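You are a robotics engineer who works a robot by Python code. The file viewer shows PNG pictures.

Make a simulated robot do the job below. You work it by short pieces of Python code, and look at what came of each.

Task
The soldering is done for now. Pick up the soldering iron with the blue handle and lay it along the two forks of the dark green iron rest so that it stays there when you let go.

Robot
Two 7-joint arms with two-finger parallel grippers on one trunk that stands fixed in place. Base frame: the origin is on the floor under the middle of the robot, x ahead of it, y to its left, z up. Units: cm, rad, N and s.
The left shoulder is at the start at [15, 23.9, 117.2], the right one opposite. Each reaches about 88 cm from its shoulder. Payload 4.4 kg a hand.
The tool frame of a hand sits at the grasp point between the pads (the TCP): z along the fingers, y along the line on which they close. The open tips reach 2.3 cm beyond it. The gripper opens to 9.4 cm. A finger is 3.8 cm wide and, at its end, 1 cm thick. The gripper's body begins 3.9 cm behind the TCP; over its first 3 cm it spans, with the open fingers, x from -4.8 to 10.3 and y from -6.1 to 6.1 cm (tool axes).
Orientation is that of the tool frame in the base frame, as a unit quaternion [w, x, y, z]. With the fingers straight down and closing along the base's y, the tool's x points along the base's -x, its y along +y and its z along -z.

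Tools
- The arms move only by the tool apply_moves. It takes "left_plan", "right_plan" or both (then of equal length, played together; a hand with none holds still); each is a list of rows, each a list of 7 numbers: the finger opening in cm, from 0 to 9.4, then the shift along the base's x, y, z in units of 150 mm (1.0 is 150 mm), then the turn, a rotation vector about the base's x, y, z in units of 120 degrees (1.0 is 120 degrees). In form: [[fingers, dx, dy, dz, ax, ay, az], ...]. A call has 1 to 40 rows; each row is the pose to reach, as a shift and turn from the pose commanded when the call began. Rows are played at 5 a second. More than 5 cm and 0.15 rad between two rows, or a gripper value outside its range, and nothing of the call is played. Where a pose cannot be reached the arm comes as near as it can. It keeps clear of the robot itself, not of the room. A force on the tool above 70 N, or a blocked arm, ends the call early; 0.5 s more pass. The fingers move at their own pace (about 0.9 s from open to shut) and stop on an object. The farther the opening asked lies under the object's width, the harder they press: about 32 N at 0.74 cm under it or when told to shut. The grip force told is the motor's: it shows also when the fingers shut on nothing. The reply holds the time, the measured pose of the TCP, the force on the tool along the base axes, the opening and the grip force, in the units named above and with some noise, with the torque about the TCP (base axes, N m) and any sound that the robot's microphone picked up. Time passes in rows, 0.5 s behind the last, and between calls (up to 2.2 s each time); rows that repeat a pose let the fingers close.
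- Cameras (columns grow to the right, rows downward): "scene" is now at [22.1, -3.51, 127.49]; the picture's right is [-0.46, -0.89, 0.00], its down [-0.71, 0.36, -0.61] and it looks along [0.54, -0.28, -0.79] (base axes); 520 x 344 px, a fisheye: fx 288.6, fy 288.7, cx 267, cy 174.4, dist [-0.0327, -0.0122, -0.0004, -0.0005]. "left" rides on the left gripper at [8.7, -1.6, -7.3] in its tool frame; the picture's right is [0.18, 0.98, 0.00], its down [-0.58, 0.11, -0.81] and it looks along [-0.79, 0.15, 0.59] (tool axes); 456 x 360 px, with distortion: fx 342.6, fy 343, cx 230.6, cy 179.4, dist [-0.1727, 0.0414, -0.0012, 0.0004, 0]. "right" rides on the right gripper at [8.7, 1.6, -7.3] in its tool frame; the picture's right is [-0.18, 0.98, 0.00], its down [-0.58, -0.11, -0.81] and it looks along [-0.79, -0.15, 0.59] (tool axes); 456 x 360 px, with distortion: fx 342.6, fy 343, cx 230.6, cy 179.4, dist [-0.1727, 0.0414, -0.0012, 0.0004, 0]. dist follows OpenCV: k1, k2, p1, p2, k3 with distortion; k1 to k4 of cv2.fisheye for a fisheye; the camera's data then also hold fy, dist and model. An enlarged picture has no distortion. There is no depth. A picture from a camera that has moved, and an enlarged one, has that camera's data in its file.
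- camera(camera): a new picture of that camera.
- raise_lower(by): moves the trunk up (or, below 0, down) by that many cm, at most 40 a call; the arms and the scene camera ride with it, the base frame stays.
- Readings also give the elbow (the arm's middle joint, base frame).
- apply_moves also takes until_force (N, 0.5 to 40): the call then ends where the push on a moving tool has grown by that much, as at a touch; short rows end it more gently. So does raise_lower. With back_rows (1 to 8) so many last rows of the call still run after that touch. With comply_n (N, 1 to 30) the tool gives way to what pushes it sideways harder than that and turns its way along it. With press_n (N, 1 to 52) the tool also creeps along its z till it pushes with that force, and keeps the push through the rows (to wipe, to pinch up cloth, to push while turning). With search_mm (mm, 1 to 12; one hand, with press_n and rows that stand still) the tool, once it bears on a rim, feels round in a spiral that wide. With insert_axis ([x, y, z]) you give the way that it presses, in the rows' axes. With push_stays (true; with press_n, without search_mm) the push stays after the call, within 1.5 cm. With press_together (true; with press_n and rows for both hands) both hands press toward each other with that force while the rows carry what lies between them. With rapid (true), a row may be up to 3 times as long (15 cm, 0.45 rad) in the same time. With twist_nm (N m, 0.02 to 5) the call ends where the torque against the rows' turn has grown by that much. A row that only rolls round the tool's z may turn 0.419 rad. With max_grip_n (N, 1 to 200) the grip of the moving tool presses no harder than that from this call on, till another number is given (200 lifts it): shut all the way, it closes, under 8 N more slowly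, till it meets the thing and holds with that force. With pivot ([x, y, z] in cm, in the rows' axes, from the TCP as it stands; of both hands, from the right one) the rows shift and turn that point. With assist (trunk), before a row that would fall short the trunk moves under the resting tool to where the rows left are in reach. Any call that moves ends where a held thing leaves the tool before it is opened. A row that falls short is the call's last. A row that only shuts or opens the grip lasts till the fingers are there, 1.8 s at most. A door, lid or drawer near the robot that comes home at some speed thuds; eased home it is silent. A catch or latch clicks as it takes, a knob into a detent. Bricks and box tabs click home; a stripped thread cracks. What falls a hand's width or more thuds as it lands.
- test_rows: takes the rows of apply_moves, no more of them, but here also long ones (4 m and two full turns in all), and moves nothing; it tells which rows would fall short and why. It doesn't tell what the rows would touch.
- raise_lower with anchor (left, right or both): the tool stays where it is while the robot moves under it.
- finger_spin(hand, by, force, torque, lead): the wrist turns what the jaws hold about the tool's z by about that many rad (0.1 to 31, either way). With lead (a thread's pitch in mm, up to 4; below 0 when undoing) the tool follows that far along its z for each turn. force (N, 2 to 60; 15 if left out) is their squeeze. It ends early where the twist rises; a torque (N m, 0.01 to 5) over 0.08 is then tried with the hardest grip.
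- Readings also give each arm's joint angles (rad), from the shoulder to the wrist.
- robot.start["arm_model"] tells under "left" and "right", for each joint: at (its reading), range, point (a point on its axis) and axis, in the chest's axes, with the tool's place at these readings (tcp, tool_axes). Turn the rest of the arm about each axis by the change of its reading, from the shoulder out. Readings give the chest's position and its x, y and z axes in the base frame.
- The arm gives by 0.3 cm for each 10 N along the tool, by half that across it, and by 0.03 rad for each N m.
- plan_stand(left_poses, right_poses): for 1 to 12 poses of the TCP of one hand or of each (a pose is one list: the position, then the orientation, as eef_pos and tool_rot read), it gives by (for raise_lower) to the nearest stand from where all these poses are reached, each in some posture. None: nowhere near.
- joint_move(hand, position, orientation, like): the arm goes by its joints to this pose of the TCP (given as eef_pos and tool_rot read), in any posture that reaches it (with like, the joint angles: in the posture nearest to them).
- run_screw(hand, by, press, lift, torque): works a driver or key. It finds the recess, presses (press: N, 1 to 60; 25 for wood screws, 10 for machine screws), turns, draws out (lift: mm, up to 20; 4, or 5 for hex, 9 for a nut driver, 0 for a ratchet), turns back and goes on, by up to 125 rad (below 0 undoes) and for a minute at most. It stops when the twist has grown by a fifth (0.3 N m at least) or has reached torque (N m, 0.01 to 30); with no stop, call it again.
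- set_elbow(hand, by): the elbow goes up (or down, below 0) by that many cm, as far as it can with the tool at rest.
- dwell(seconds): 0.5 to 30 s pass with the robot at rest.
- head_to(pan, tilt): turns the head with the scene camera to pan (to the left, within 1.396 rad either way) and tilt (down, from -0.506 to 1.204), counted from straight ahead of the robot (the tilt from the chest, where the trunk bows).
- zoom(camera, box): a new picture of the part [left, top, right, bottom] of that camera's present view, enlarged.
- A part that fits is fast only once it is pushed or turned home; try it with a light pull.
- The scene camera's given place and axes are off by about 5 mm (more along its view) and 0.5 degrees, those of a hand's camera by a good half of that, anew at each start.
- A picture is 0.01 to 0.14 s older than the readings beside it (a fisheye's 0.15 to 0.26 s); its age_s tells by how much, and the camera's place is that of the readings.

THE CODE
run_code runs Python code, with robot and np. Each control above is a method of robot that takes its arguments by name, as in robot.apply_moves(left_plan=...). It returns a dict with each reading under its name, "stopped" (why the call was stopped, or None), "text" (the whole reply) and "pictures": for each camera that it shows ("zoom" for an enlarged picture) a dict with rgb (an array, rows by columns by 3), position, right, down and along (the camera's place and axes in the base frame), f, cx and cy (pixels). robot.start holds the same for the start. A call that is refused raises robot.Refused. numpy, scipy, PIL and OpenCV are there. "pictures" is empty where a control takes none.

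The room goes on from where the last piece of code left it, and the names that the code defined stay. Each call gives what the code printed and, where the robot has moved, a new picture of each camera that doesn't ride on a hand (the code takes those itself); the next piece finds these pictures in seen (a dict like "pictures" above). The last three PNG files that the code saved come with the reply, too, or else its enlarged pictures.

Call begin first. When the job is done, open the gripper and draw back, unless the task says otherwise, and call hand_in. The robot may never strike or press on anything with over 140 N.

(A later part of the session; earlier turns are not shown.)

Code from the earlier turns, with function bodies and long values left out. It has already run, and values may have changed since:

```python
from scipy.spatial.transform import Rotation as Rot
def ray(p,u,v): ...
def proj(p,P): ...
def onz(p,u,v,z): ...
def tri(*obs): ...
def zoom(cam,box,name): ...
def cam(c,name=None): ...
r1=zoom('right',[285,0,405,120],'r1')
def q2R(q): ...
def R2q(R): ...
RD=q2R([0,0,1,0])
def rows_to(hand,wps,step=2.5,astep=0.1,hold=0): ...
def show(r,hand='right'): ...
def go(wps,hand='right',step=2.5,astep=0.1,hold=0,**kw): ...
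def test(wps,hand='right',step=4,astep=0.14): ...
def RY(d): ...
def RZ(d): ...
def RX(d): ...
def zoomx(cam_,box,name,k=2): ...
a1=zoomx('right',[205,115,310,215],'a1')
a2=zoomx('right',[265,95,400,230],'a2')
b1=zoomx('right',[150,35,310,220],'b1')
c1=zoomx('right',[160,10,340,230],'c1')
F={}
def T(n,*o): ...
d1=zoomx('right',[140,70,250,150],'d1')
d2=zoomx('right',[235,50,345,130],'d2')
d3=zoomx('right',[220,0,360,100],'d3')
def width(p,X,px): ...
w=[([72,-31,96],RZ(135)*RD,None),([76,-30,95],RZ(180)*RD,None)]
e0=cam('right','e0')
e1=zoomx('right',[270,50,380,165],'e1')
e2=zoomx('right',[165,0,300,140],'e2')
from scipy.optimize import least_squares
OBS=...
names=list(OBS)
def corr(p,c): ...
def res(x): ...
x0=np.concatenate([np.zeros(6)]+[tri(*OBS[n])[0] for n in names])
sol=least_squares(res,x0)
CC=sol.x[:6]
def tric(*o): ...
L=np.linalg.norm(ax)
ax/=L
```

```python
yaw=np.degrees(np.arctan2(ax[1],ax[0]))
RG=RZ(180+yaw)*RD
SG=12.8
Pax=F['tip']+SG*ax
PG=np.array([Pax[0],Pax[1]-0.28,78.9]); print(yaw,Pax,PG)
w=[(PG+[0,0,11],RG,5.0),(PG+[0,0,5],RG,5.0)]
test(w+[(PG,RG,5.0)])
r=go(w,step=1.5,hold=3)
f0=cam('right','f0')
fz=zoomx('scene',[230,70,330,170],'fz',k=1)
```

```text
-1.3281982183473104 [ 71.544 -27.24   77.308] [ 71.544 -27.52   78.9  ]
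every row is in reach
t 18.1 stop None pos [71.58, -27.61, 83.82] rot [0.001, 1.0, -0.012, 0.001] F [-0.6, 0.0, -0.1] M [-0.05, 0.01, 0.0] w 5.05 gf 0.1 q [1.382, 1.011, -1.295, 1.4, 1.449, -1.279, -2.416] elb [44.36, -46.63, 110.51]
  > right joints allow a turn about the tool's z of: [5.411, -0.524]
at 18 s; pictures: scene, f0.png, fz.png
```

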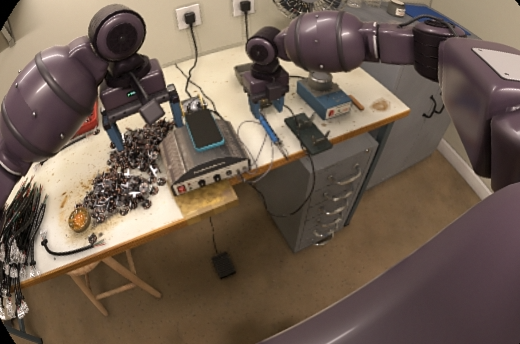

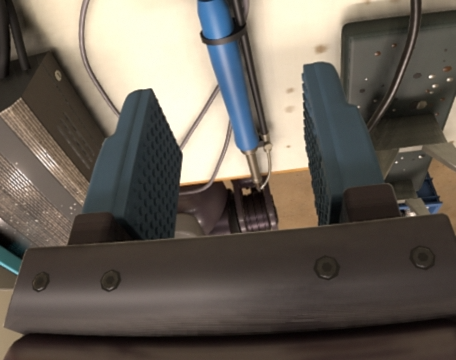

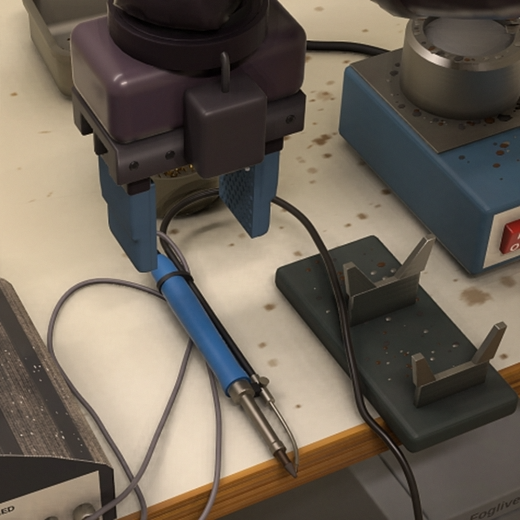

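```python
def meanFT(n=6,sec=1.0):
    Fs=[];Ms=[];Ps=[]
    for i in range(n):
        r=robot.dwell(seconds=sec); Fs.append(r['right_ft_force']); Ms.append(r['right_moment']); Ps.append(r['right_eef_pos'])
    Fs,Ms,Ps=map(np.array,(Fs,Ms,Ps))
    print('F',Fs.mean(0),Fs.std(0),'M',Ms.mean(0),Ms.std(0),'P',Ps.mean(0)); return Fs.mean(0),Ms.mean(0),r
F0,M0,r=meanFT(4,2.0); print(r['text'])
r=go([(PG,RG,5.0)],step=0.5,hold=2,until_force=4)
g0=cam('right','g0')
gz=zoomx('scene',[235,90,305,160],'gz',k=1)
```

```text
F [-0.125  0.225  0.075] [0.192 0.311 0.259] M [0.007 0.002 0.013] [0.008 0.016 0.015] P [ 71.57 -27.61  83.83]
time: 26.1
left_eef_pos: [59.82, -0.19, 99.35]
left_tool_rot: [-0.001, 0.0, 1.0, 0.0]
left_ft_force: [-0.1, 0.2, -0.5]
left_mean force: [-0.27, 0.23, -0.04]
left_moment: [0.01, -0.05, 0.03]
left_gripper_width: 9.42
left_gripper_force: 0.0
left_joint angles: [1.412, 0.539, -0.859, 1.758, 1.253, -1.913, 1.354]
left_elbow: [49.97, 31.22, 104.84]
right_eef_pos: [71.57, -27.61, 83.83]
right_tool_rot: [0.001, 1.0, -0.012, 0.0]
right_ft_force: [0.0, 0.3, -0.3]
right_mean force: [-0.11, 0.1, 0.15]
right_moment: [0.0, -0.01, 0.01]
right_gripper_width: 5.05
right_gripper_force: 0.2
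right_joint angles: [1.382, 1.011, -1.295, 1.4, 1.449, -1.279, -2.416]
right_elbow: [44.36, -46.63, 110.51]
trunk travel left (down, up): [-17.5, 21.3]
chest position: [10.44, 0.02, 116.67]
chest axes: [[0.9573, 0.0, -0.2892], [0.0, 1.0, 0.0], [0.2892, 0.0, 0.9573]]
head pan, tilt: [-0.473, 0.916]
t 28.7 stop None pos [71.67, -27.41, 78.92] rot [0.001, 1.0, -0.012, 0.001] F [0.6, 0.8, 0.3] M [0.01, 0.0, -0.03] w 5.05 gf 0.0 q [1.326, 0.944, -1.307, 1.316, 1.408, -1.218, -2.44] elb [44.12, -45.14, 107.47]
  > right joints allow a turn about the tool's z of: [6.283, -0.524]
at 29 s; pictures: scene, g0.png, gz.png
```

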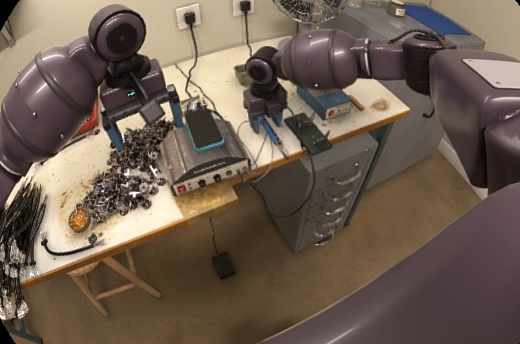

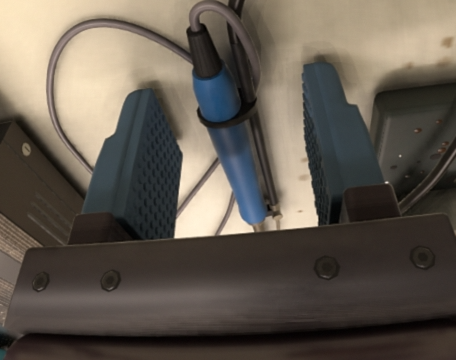

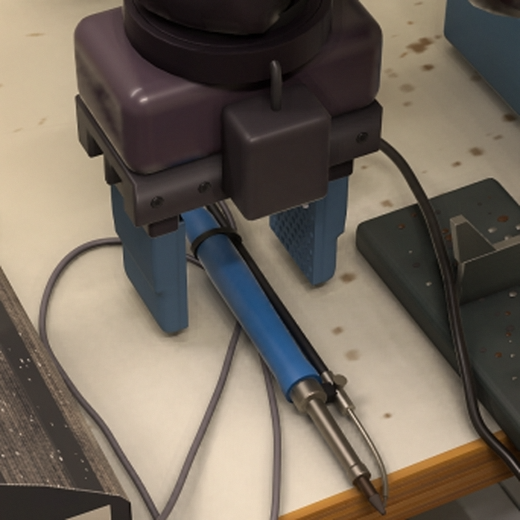

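```python
r=go([(None,None,0.0)],hold=7,max_grip_n=20)
h0=cam('right','h0')
hz=zoomx('scene',[235,90,305,160],'hz',k=1)
```

```text
t 31.9 stop None pos [71.62, -27.44, 79.1] rot [0.0, 1.0, -0.013, 0.0] F [1.3, 0.2, 0.9] M [0.06, 0.06, 0.0] w 1.92 gf 17.5 q [1.328, 0.944, -1.307, 1.314, 1.412, -1.22, -2.44] elb [44.5, -45.13, 107.74]
  > right joints allow a turn about the tool's z of: [6.283, -0.524]
at 32 s; pictures: scene, h0.png, hz.png
```

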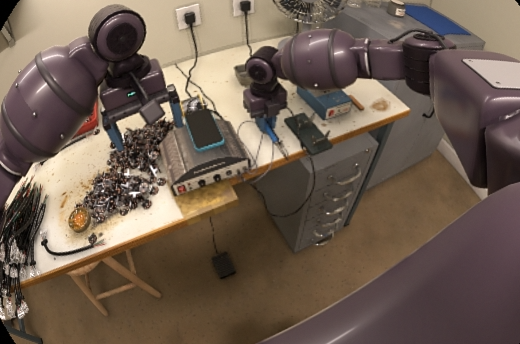

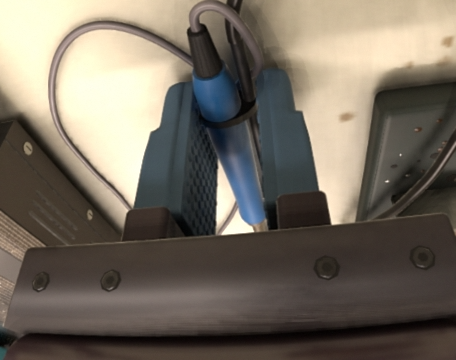

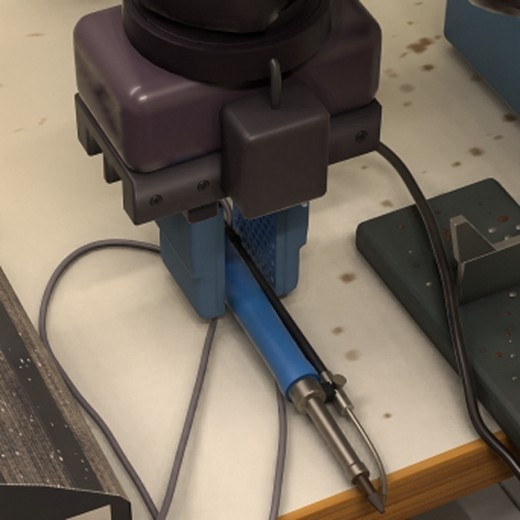

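```python
r=go([(PG+[0,0,3],RG,0.0)],step=0.5,hold=3,until_force=6)
i0=cam('right','i0')
iz=zoomx('scene',[220,85,340,205],'iz',k=2)
```

```text
t 33.9 stop None pos [71.5, -27.55, 81.9] rot [0.0, 1.0, -0.012, 0.001] F [0.0, 0.4, -0.5] M [0.02, -0.05, 0.03] w 1.91 gf 17.1 q [1.353, 0.984, -1.288, 1.372, 1.424, -1.262, -2.423] elb [44.21, -45.89, 109.0]
  > right joints allow a turn about the tool's z of: [5.411, -0.524]
at 34 s; pictures: scene, i0.png, iz.png
```

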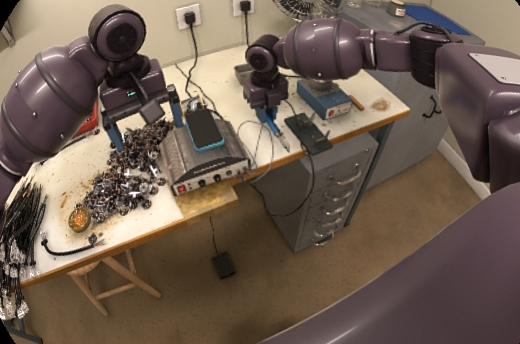

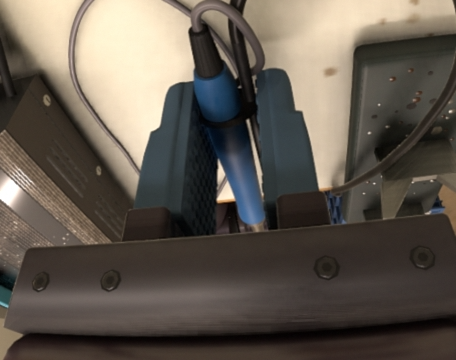

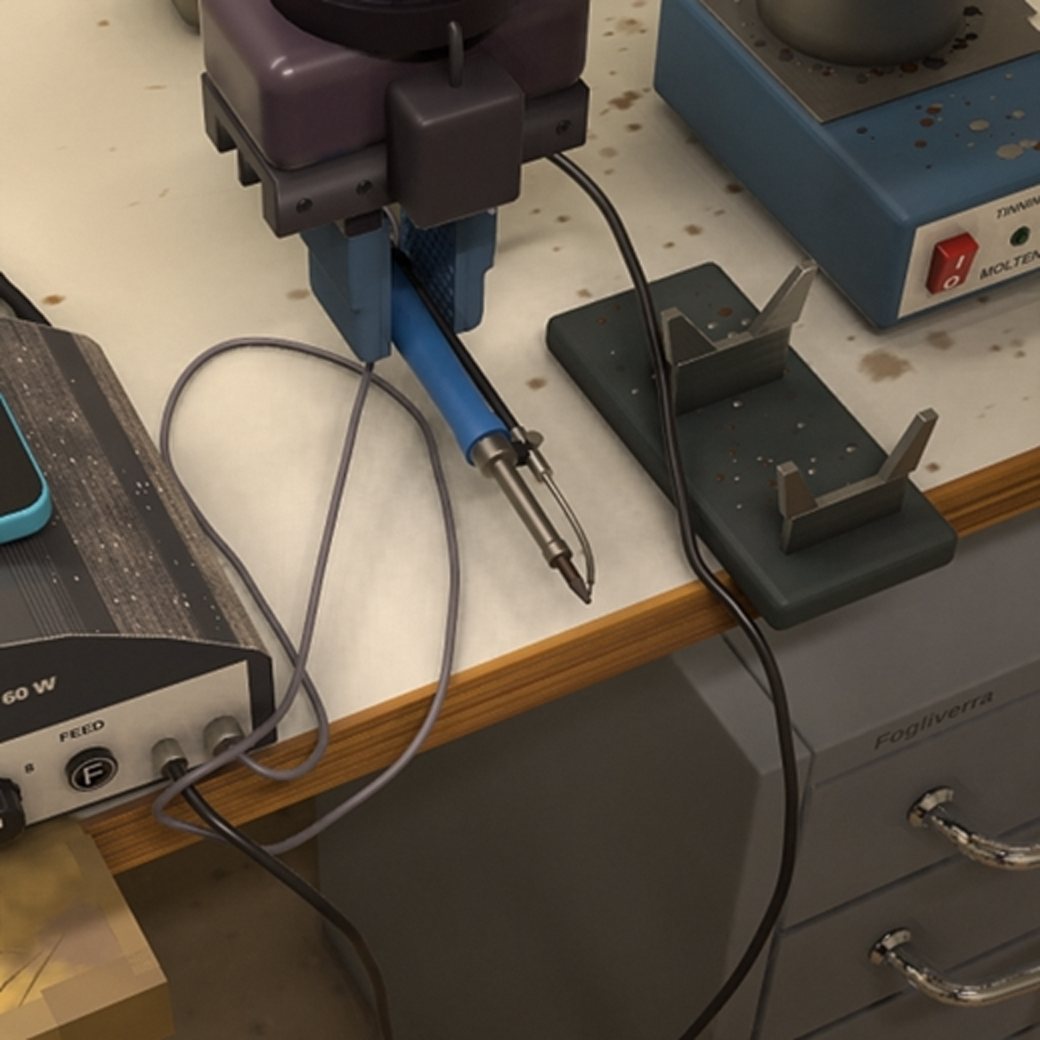

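```python
r=go([([71,-25,83],RG,0.0),([68,-24,89],RG,0.0)],step=0.7,hold=3,until_force=5)
j0=cam('right','j0')
jz=zoomx('scene',[220,85,340,205],'jz',k=2)
```

```text
t 38.5 stop None pos [68.01, -23.94, 88.94] rot [0.0, 1.0, -0.013, 0.001] F [-0.6, 0.1, -0.4] M [0.0, 0.01, 0.0] w 1.91 gf 17.8 q [1.426, 1.068, -1.267, 1.618, 1.452, -1.36, -2.248] elb [44.02, -47.65, 112.82]
  > right joints allow a turn about the tool's z of: [5.236, -0.698]
at 39 s; pictures: scene, j0.png, jz.png
```

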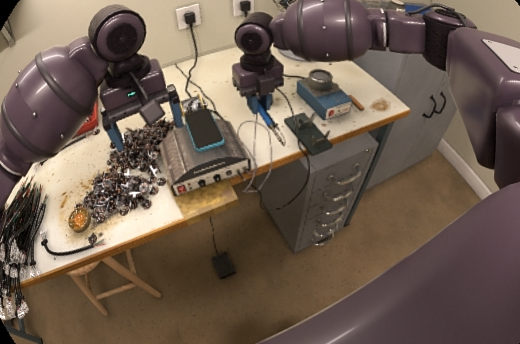

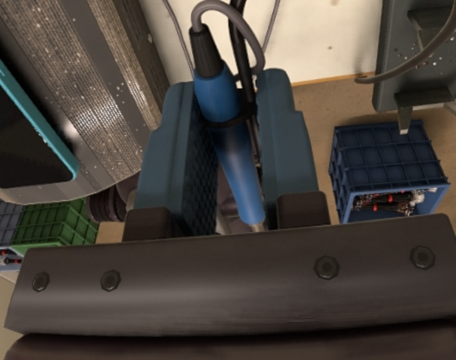

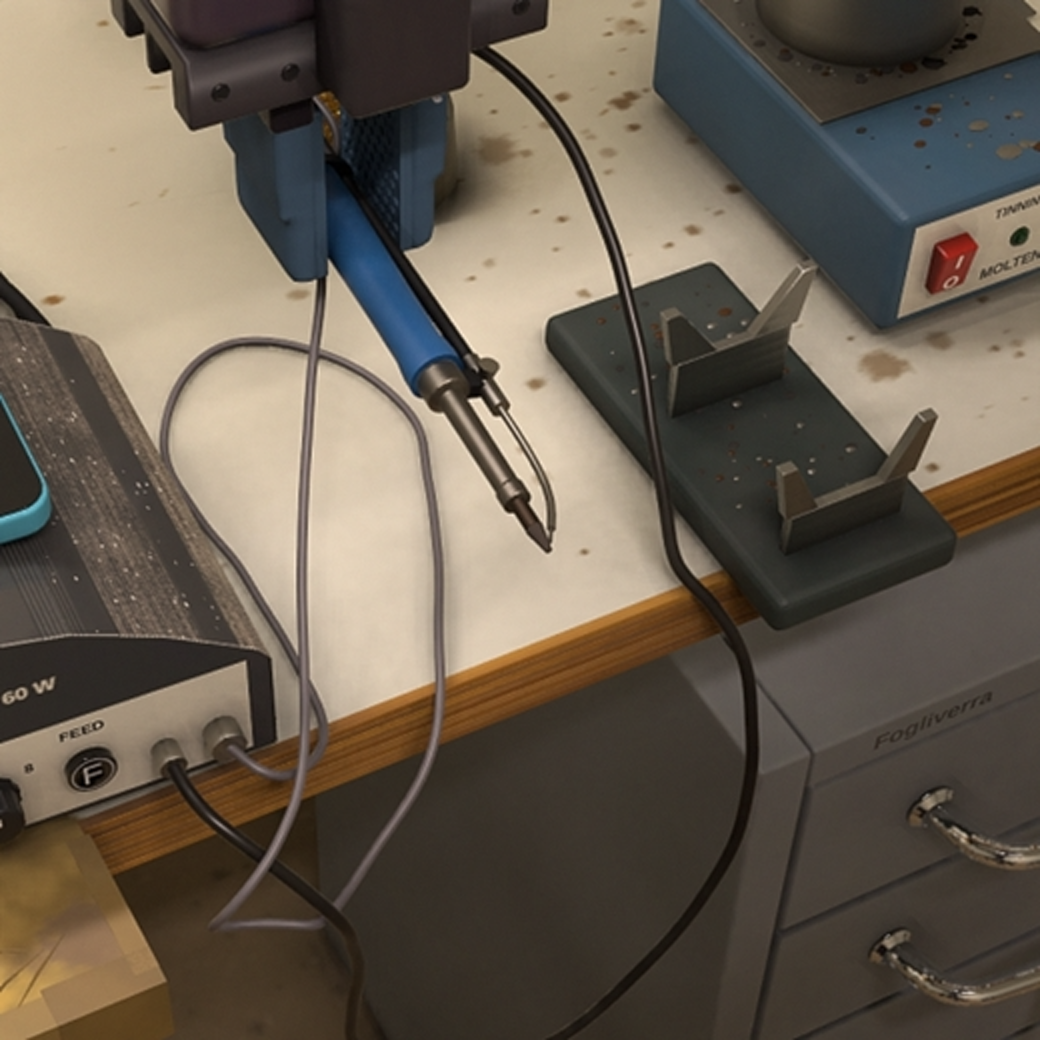

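```python
w=[([59,-24,91],RG,0.0),([54,-25,91],RZ(90)*RD,0.0)]
test(w+[([53,-28,90],RD,0.0),([56,-35.7,86],RD,0.0),([56,-35.7,81.4],RD,0.0)])
r=go(w,step=1.2,astep=0.07,hold=3,until_force=5)
kz=zoomx('scene',[210,85,350,225],'kz',k=2)
```

```text
every row is in reach
t 47.6 stop None pos [53.95, -25.04, 90.82] rot [0.001, 0.708, -0.707, 0.001] F [0.3, 0.2, 0.6] M [0.0, 0.0, -0.01] w 1.91 gf 16.8 q [1.304, 1.312, -1.208, 2.136, 1.391, -1.361, -0.431] elb [37.22, -54.09, 115.01]
  > right joints allow a turn about the tool's z of: [3.491, -2.443]
at 48 s; pictures: scene, kz.png
```

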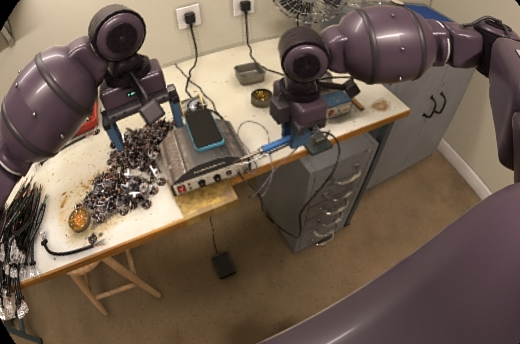

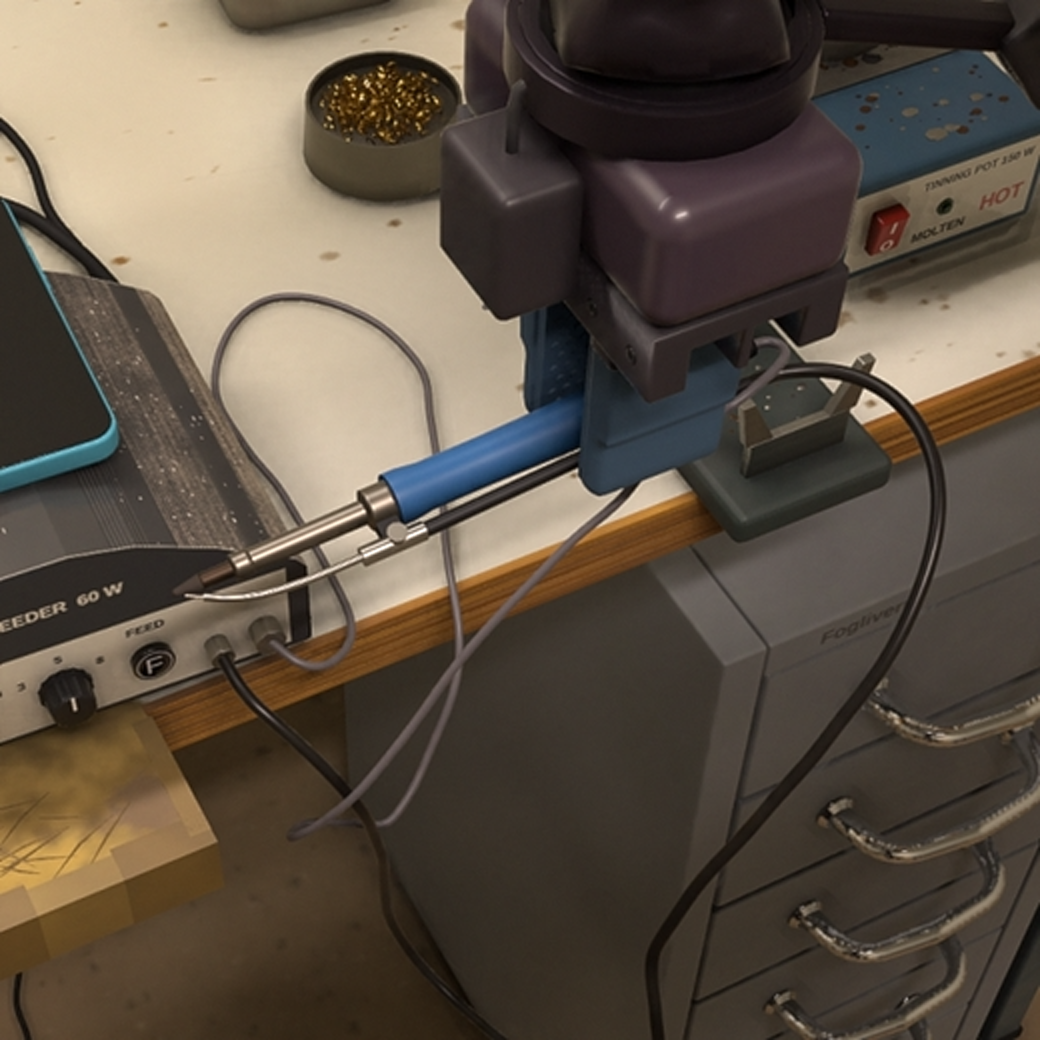

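```python
kk=zoomx('scene',[225,125,300,185],'kk',k=2)
Ms=[];Fs=[]
for i in range(24):
    r=robot.dwell(seconds=0.5); Ms.append(r['right_moment']); Fs.append(r['right_ft_force'])
print(np.mean(Ms,0),np.std(Ms,0)/5,np.mean(Fs,0),np.std(Fs,0)/5)
r=go([([54,-30,90],RZ(30)*RD,0.0),([55,-34,88],RD,0.0)],step=1.2,astep=0.07,hold=3,until_force=5)
l0=cam('right','l0')
lz=zoomx('scene',[250,85,390,225],'lz',k=2)
```

```text
[-0.019  0.002 -0.   ] [0.004 0.004 0.004] [-0.129  0.033 -0.854] [0.092 0.084 0.12 ]
t 65.4 stop None pos [54.92, -34.05, 88.01] rot [-0.001, -0.003, 1.0, 0.0] F [0.1, 0.9, -1.0] M [0.0, 0.01, 0.01] w 1.93 gf 17.4 q [1.127, 1.443, -1.129, 2.032, 1.4, -1.264, 0.881] elb [31.97, -57.62, 115.09]
  > right joints allow a turn about the tool's z of: [2.094, -3.84]
at 65 s; pictures: scene, kk.png, l0.png, lz.png
```

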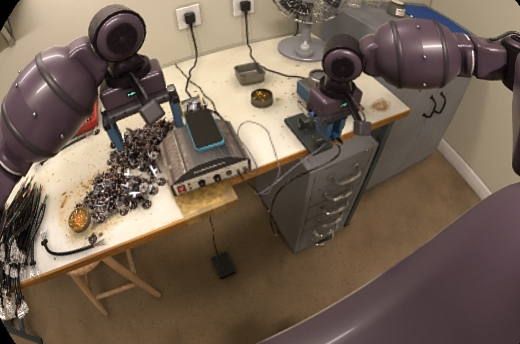

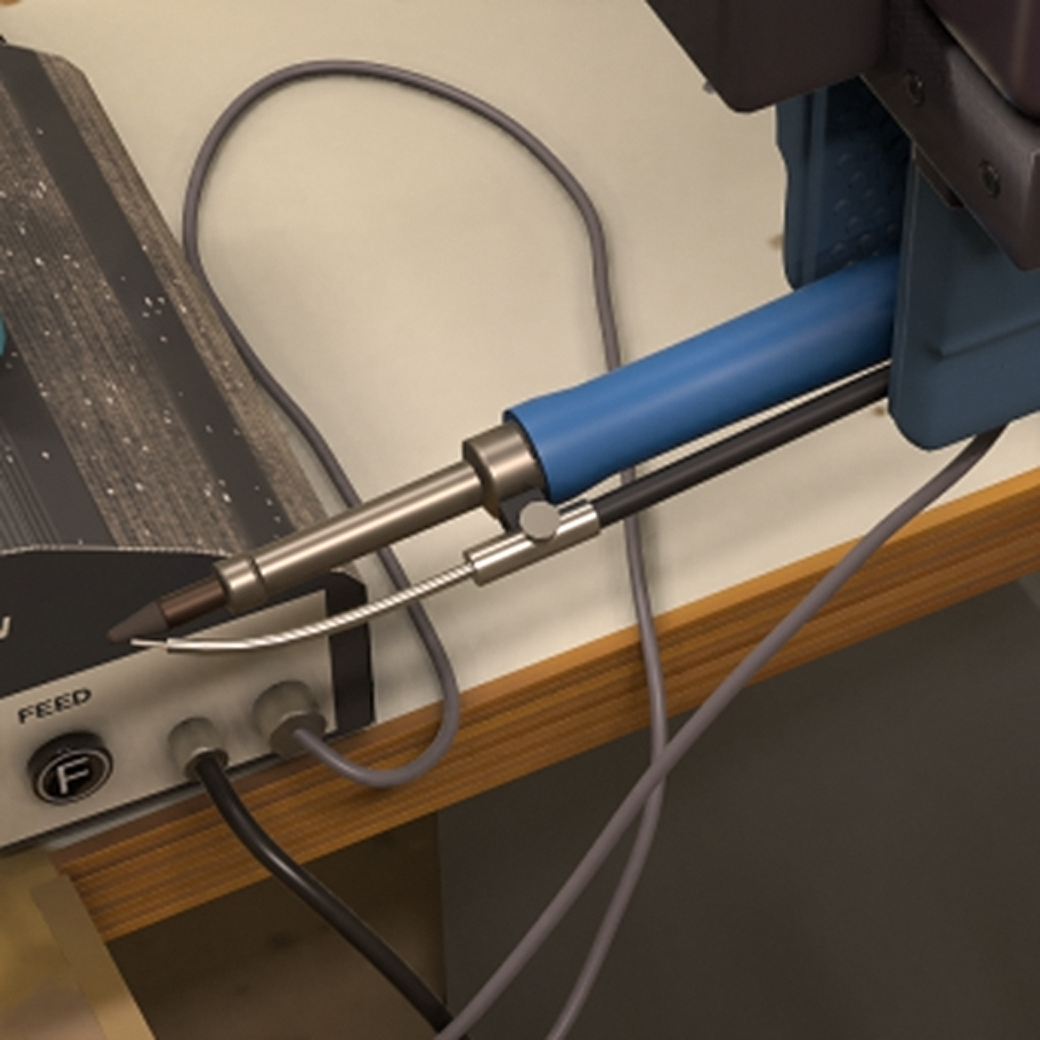

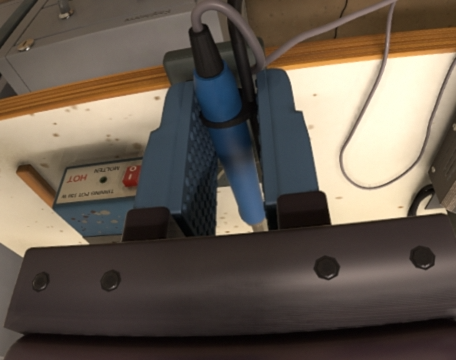

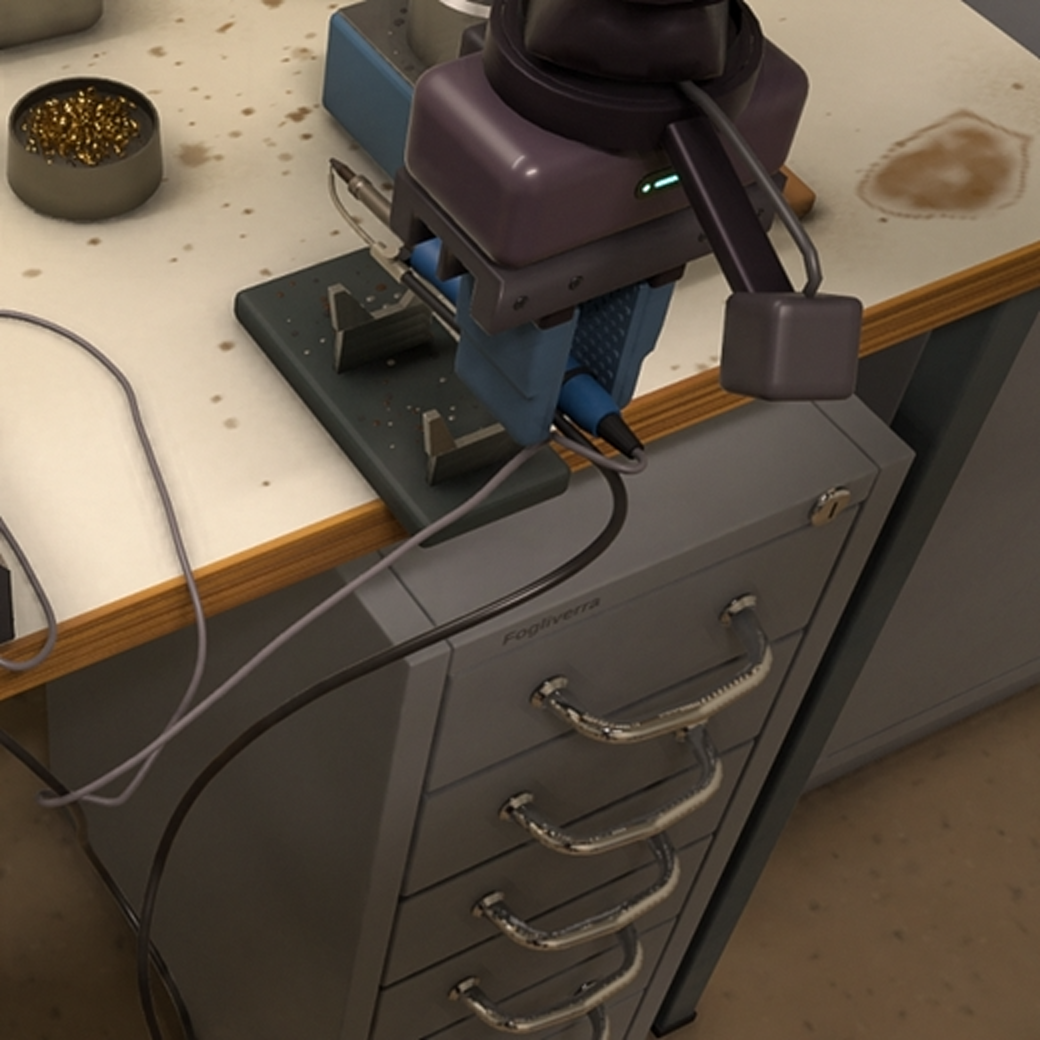

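```python
import time
def sample(n):
    t=time.time(); A=[]
    for i in range(n):
        r=robot.dwell(seconds=0.5); A.append(r['right_mean force']+r['right_moment']+r['left_mean force']+r['left_moment'])
    A=np.array(A,float); m=A.mean(0); s=A.std(0)/np.sqrt(n)
    np.set_printoptions(precision=4)
    print('R F',m[:3],s[:3],'M',m[3:6],s[3:6]); print('L F',m[6:9],s[6:9],'M',m[9:],s[9:]); print('wall',time.time()-t,'sim',r['time'])
    np.set_printoptions(precision=3)
    return A
A1=sample(100)
```

```text
R F [ 0.0288  0.0208 -0.787 ] [0.0201 0.0233 0.0233] M [-0.0031  0.0212  0.0019] [0.0022 0.0019 0.0019]
L F [-0.0432  0.0091 -0.0004] [0.0222 0.0201 0.0223] M [ 0.0008 -0.0073 -0.0024] [0.0019 0.0021 0.0021]
wall 190.71016716957092 sim 117.3
at 117 s; pictures: scene
```

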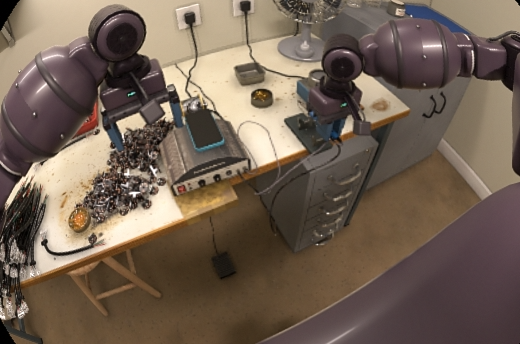

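```python
PD=np.array([66.0,-27.2,78.85])
w=[([58,-28,88],RD,0.0),(PD+[0,0,7],RD,0.0),(PD+[0,0,1.5],RD,0.0)]
test(w+[(PD,RD,0.0)])
r=go(w,step=1.2,hold=3,until_force=5)
m0=cam('right','m0')
mz=zoomx('scene',[215,70,335,190],'mz',k=2)
```

```text
every row is in reach
t 126.2 stop None pos [66.14, -27.1, 80.27] rot [-0.001, -0.003, 1.0, 0.001] F [0.1, -0.6, -0.1] M [-0.01, 0.01, 0.02] w 1.92 gf 18.1 q [1.222, 1.044, -1.201, 1.574, 1.319, -1.279, 0.806] elb [41.21, -48.63, 107.05]
  > right joints allow a turn about the tool's z of: [2.269, -3.84]
at 126 s; pictures: scene, m0.png, mz.png
```

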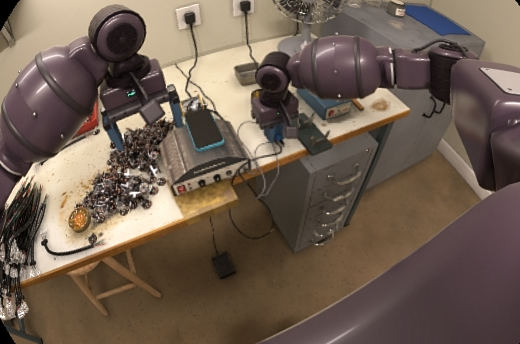

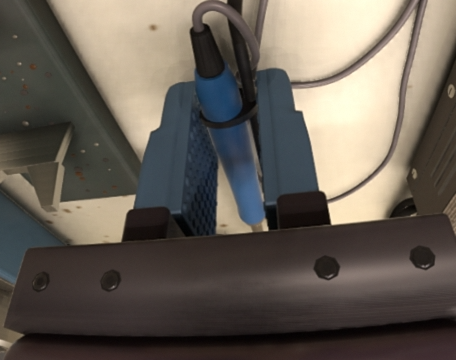

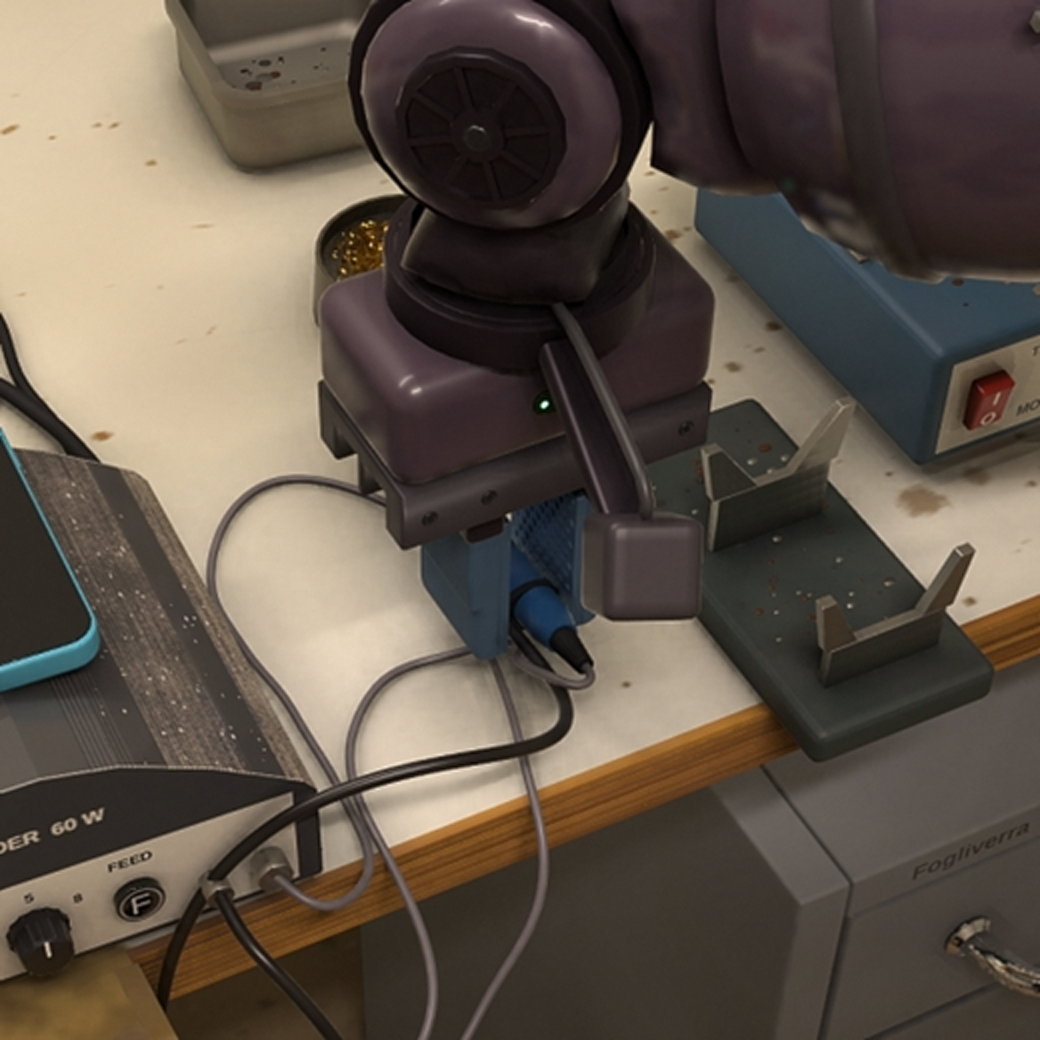

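```python
r=go([(PD+[0,0,-0.15],RD,0.0)],step=0.15,hold=3,until_force=2.5)
n0=cam('right','n0')
```

```text
** resync
t 129.3 stop stopped in row 13 (right hand): the force on the tool changed by as much as was asked; the commanded pose now lies on the row's line, as far along as the tool got pos [66.07, -27.28, 78.84] rot [0.0, -0.004, 1.0, 0.001] F [0.5, 0.7, 0.4] M [0.0, -0.07, 0.01] w 1.92 gf 17.7 q [1.204, 1.03, -1.204, 1.557, 1.306, -1.26, 0.798] elb [41.18, -48.81, 106.4]
  > right joints allow a turn about the tool's z of: [2.269, -3.84]
  > stopped in row 13 (right hand): the force on the tool changed by as much as was asked; the commanded pose now lies on the row's line, as far along as the tool got
at 129 s; pictures: scene, n0.png
```

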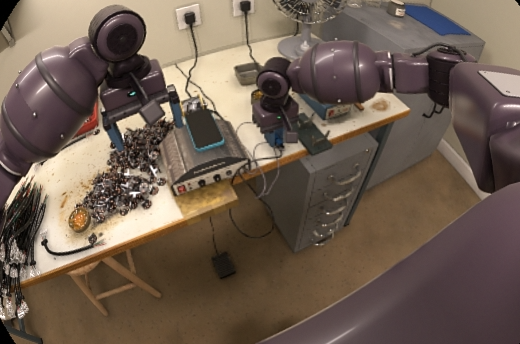

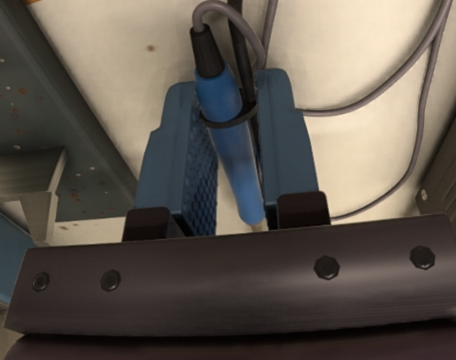

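```python
r=go([(None,None,2.6)],hold=4)
r=go([(None,None,4.4)],hold=4)
o0=cam('right','o0')
oz=zoomx('scene',[235,95,315,175],'oz',k=2)
```

```text
t 130.8 stop None pos [66.08, -27.27, 78.84] rot [0.0, -0.004, 1.0, 0.001] F [-0.4, -0.6, 0.3] M [-0.02, -0.02, 0.0] w 2.59 gf 0.0 q [1.206, 1.03, -1.204, 1.555, 1.306, -1.262, 0.798] elb [41.18, -48.81, 106.4]
  > right joints allow a turn about the tool's z of: [2.269, -3.84]
t 132.4 stop None pos [66.08, -27.27, 78.84] rot [0.0, -0.004, 1.0, 0.001] F [-0.2, 0.6, 0.6] M [0.0, 0.03, 0.01] w 4.43 gf 0.1 q [1.206, 1.03, -1.204, 1.555, 1.306, -1.262, 0.798] elb [41.18, -48.81, 106.4]
  > right joints allow a turn about the tool's z of: [2.269, -3.84]
at 132 s; pictures: scene, o0.png, oz.png
```

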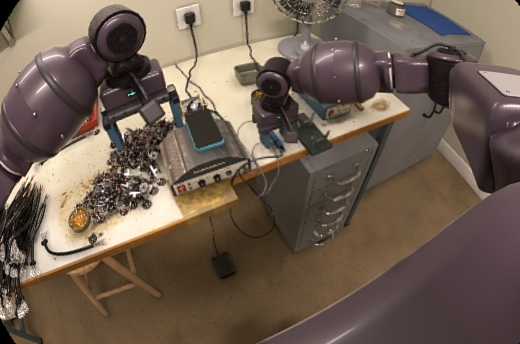

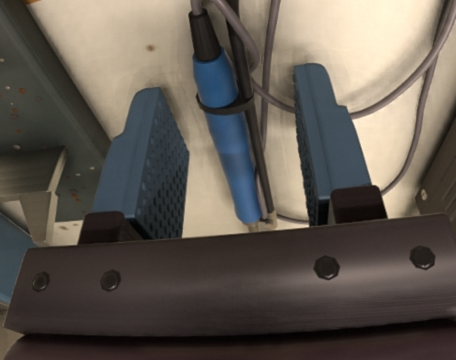

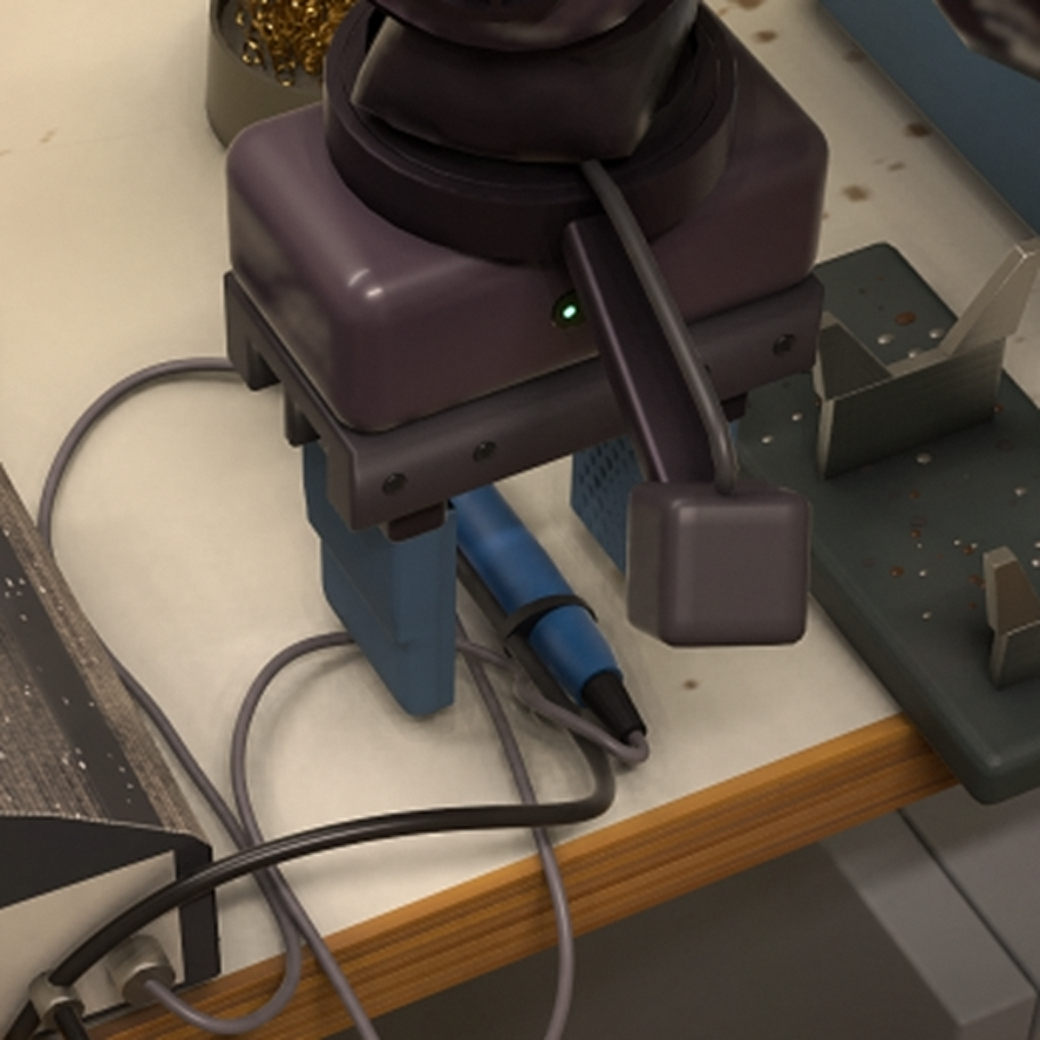

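```python
r=go([([66,-27.3,88],RD,4.4)],step=1.5,hold=2)
r=go([([66,-27.3,88],RD,9.4),([55,-28.5,92],RD,9.4)],hold=3)
p0=cam('right','p0')
p1=zoomx('right',[180,20,350,220],'p1')
A2=sample(80)
r=go([([68,-28,95],RY(34)*RD,None)],hold=3)
q0=cam('right','q0')
q1=zoomx('right',[160,10,340,230],'q1')
```

```text
t 134.6 stop None pos [65.99, -27.34, 88.08] rot [0.001, 0.0, 1.0, 0.001] F [-0.7, -0.4, 0.2] M [-0.02, 0.0, 0.05] w 4.43 gf 0.1 q [1.285, 1.127, -1.127, 1.682, 1.393, -1.398, 0.836] elb [40.87, -50.63, 110.49]
  > right joints allow a turn about the tool's z of: [2.094, -3.84]
t 137.4 stop None pos [54.85, -28.63, 91.98] rot [0.001, 0.0, 1.0, 0.001] F [0.6, -0.3, 0.2] M [0.0, 0.01, 0.02] w 9.41 gf 0.1 q [1.216, 1.374, -1.094, 2.105, 1.422, -1.384, 1.028] elb [34.4, -55.78, 114.95]
  > right joints allow a turn about the tool's z of: [1.92, -4.014]
R F [-0.005   0.0269 -0.0406] [0.0284 0.0309 0.0218] M [ 0.003  -0.0031  0.0019] [0.0022 0.0021 0.0022]
L F [-0.0327  0.0255  0.0071] [0.0254 0.0266 0.0217] M [-0.0017 -0.0014 -0.0004] [0.0024 0.0025 0.0021]
wall 51.07748079299927 sim 178.2
t 180.0 stop None pos [67.81, -27.89, 95.02] rot [-0.292, 0.001, 0.957, -0.002] F [0.2, -0.5, 0.1] M [0.02, 0.02, -0.02] w 9.41 gf 0.1 q [1.517, 0.967, -1.25, 1.222, 1.857, -1.918, 0.616] elb [46.27, -43.97, 113.43]
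  > right joints allow a turn about the tool's z of: [2.443, -3.491]
at 180 s; pictures: scene, p1.png, q0.png, q1.png
```

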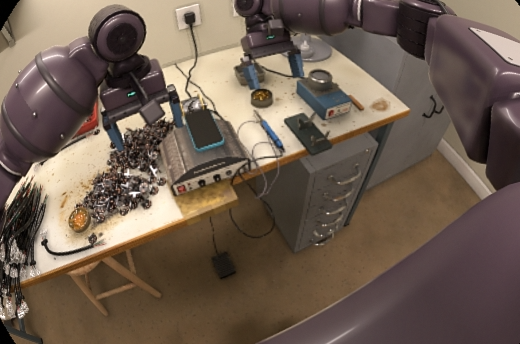

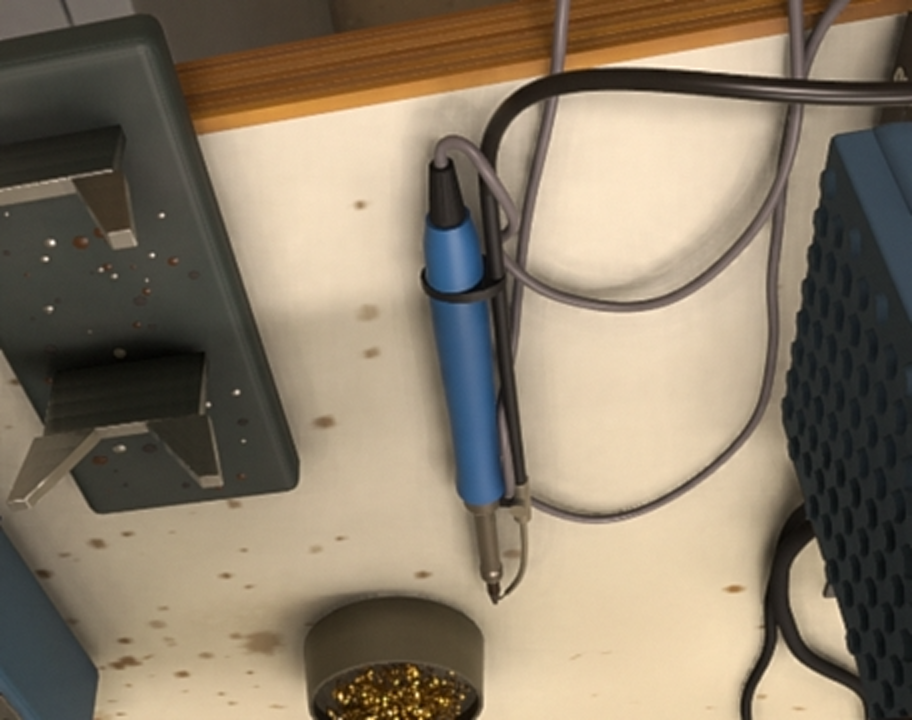

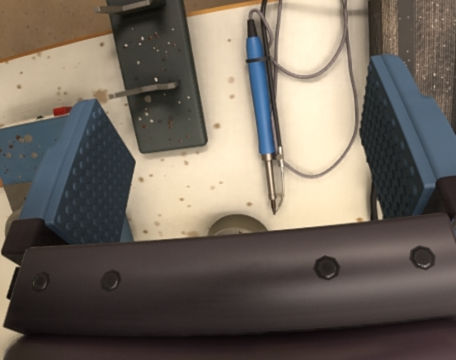

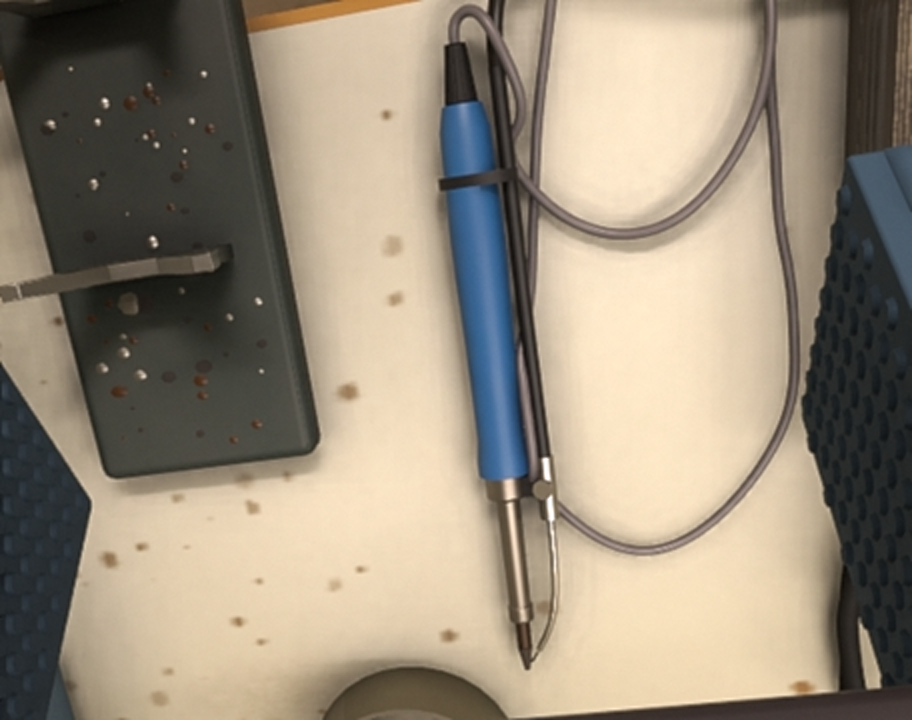

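```python
G={}
def TC(n,*o):
    X,e=tric(*o); G[n]=X; print(n,X,e)
TC('tip',(p1,496,603),(q1,528,669))
TC('tail',(p1,441,166),(q1,455,44))
TC('hback',(p1,448,222),(q1,462,103))
TC('hfront',(p1,481,497),(q1,503,478))
TC('knob',(p1,520,511),(q1,543,489))
TC('sleeveB',(p1,521,485),(q1,544,458))
TC('spot',(p1,324,422),(q1,347,391)); print(F['spot'])
TC('spot2',(p1,360,205),(q1,387,115)); print(F['spot2'])
TC('farL',(p1,212,481),(q1,204,262)); print(F['farL'])
ax2=G['tail']-G['tip']; L=np.linalg.norm(ax2); ax2/=L; print(L,ax2,np.degrees(np.arcsin(ax2[2])))
for n in ['knob','hfront','sleeveB','hback']:
    v=G[n]-G['tip']; print(n,v@ax2,v-(v@ax2)*ax2)
```

```text
tip [ 79.028 -27.853  76.86 ] [0.06, 0.06]
tail [ 61.801 -27.603  77.015] [0.08, 0.08]
hback [ 63.166 -27.617  77.185] [0.08, 0.08]
hfront [ 72.891 -27.814  77.286] [0.06, 0.06]
knob [ 73.221 -26.746  77.727] [0.06, 0.06]
sleeveB [ 72.44  -26.628  77.408] [0.06, 0.06]
spot [ 70.066 -31.941  76.133] [0.05, 0.05]
[ 70.008 -31.806  76.179]
spot2 [ 63.061 -29.623  76.156] [0.08, 0.08]
[ 63.    -29.536  76.159]
farL [ 65.714 -33.647  81.751] [0.08, 0.08]
[ 65.651 -33.551  81.743]
17.229461693206407 [-1.     0.014  0.009] 0.5183009440125723
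knob 5.829810699301155 [0.022 1.022 0.815]
hfront 6.140304696740841 [ 0.003 -0.05   0.37 ]
sleeveB 6.609610143534456 [0.021 1.129 0.489]
hback 15.865411866079981 [0.002 0.006 0.182]
at 180 s; pictures: none, as the robot has not moved
```

```python
yaw2=np.degrees(np.arctan2(-ax2[1],-ax2[0]))
RG2=RZ(yaw2)*RD
Pax2=G['tip']+9.05*ax2
PG2=np.array([Pax2[0]-0.05,Pax2[1]+0.3,78.78]); print(yaw2,PG2)
r=go([(PG2+[0,0,11],RG2,4.4),(PG2+[0,0,4],RG2,4.4)],step=1.5,hold=2)
r=go([(PG2,RG2,4.4)],step=0.4,hold=2,until_force=4)
t0=cam('right','t0')
print(proj(corr(t0,CC),[G['tail'],G['tip']+16*ax2,Pax2,G['tip']+6.17*ax2,G['tip']]))
tz=zoomx('scene',[235,90,315,170],'tz',k=2)
```

```text
-0.8284328597839068 [ 69.929 -27.422  78.78 ]
t 182.8 stop None pos [69.7, -27.27, 82.84] rot [0.001, 0.008, 1.0, -0.002] F [0.1, 0.1, 0.7] M [0.01, 0.0, 0.02] w 4.38 gf 0.1 q [1.363, 1.03, -1.309, 1.464, 1.431, -1.26, 0.764] elb [43.44, -47.32, 109.96]
  > right joints allow a turn about the tool's z of: [2.269, -3.665]
t 185.4 stop None pos [69.97, -27.31, 78.83] rot [0.001, 0.008, 1.0, -0.002] F [0.1, 0.7, 0.4] M [-0.02, -0.07, -0.02] w 4.38 gf 0.1 q [1.316, 0.977, -1.318, 1.393, 1.396, -1.211, 0.742] elb [43.65, -46.32, 107.76]
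  > right joints allow a turn about the tool's z of: [2.269, -3.665]
[[ 146.599 -134.858]
 [ 164.283  -76.483]
 [ 225.148  125.52 ]
 [ 238.78   171.301]
 [ 257.342  233.966]]
at 185 s; pictures: scene, t0.png, tz.png
```

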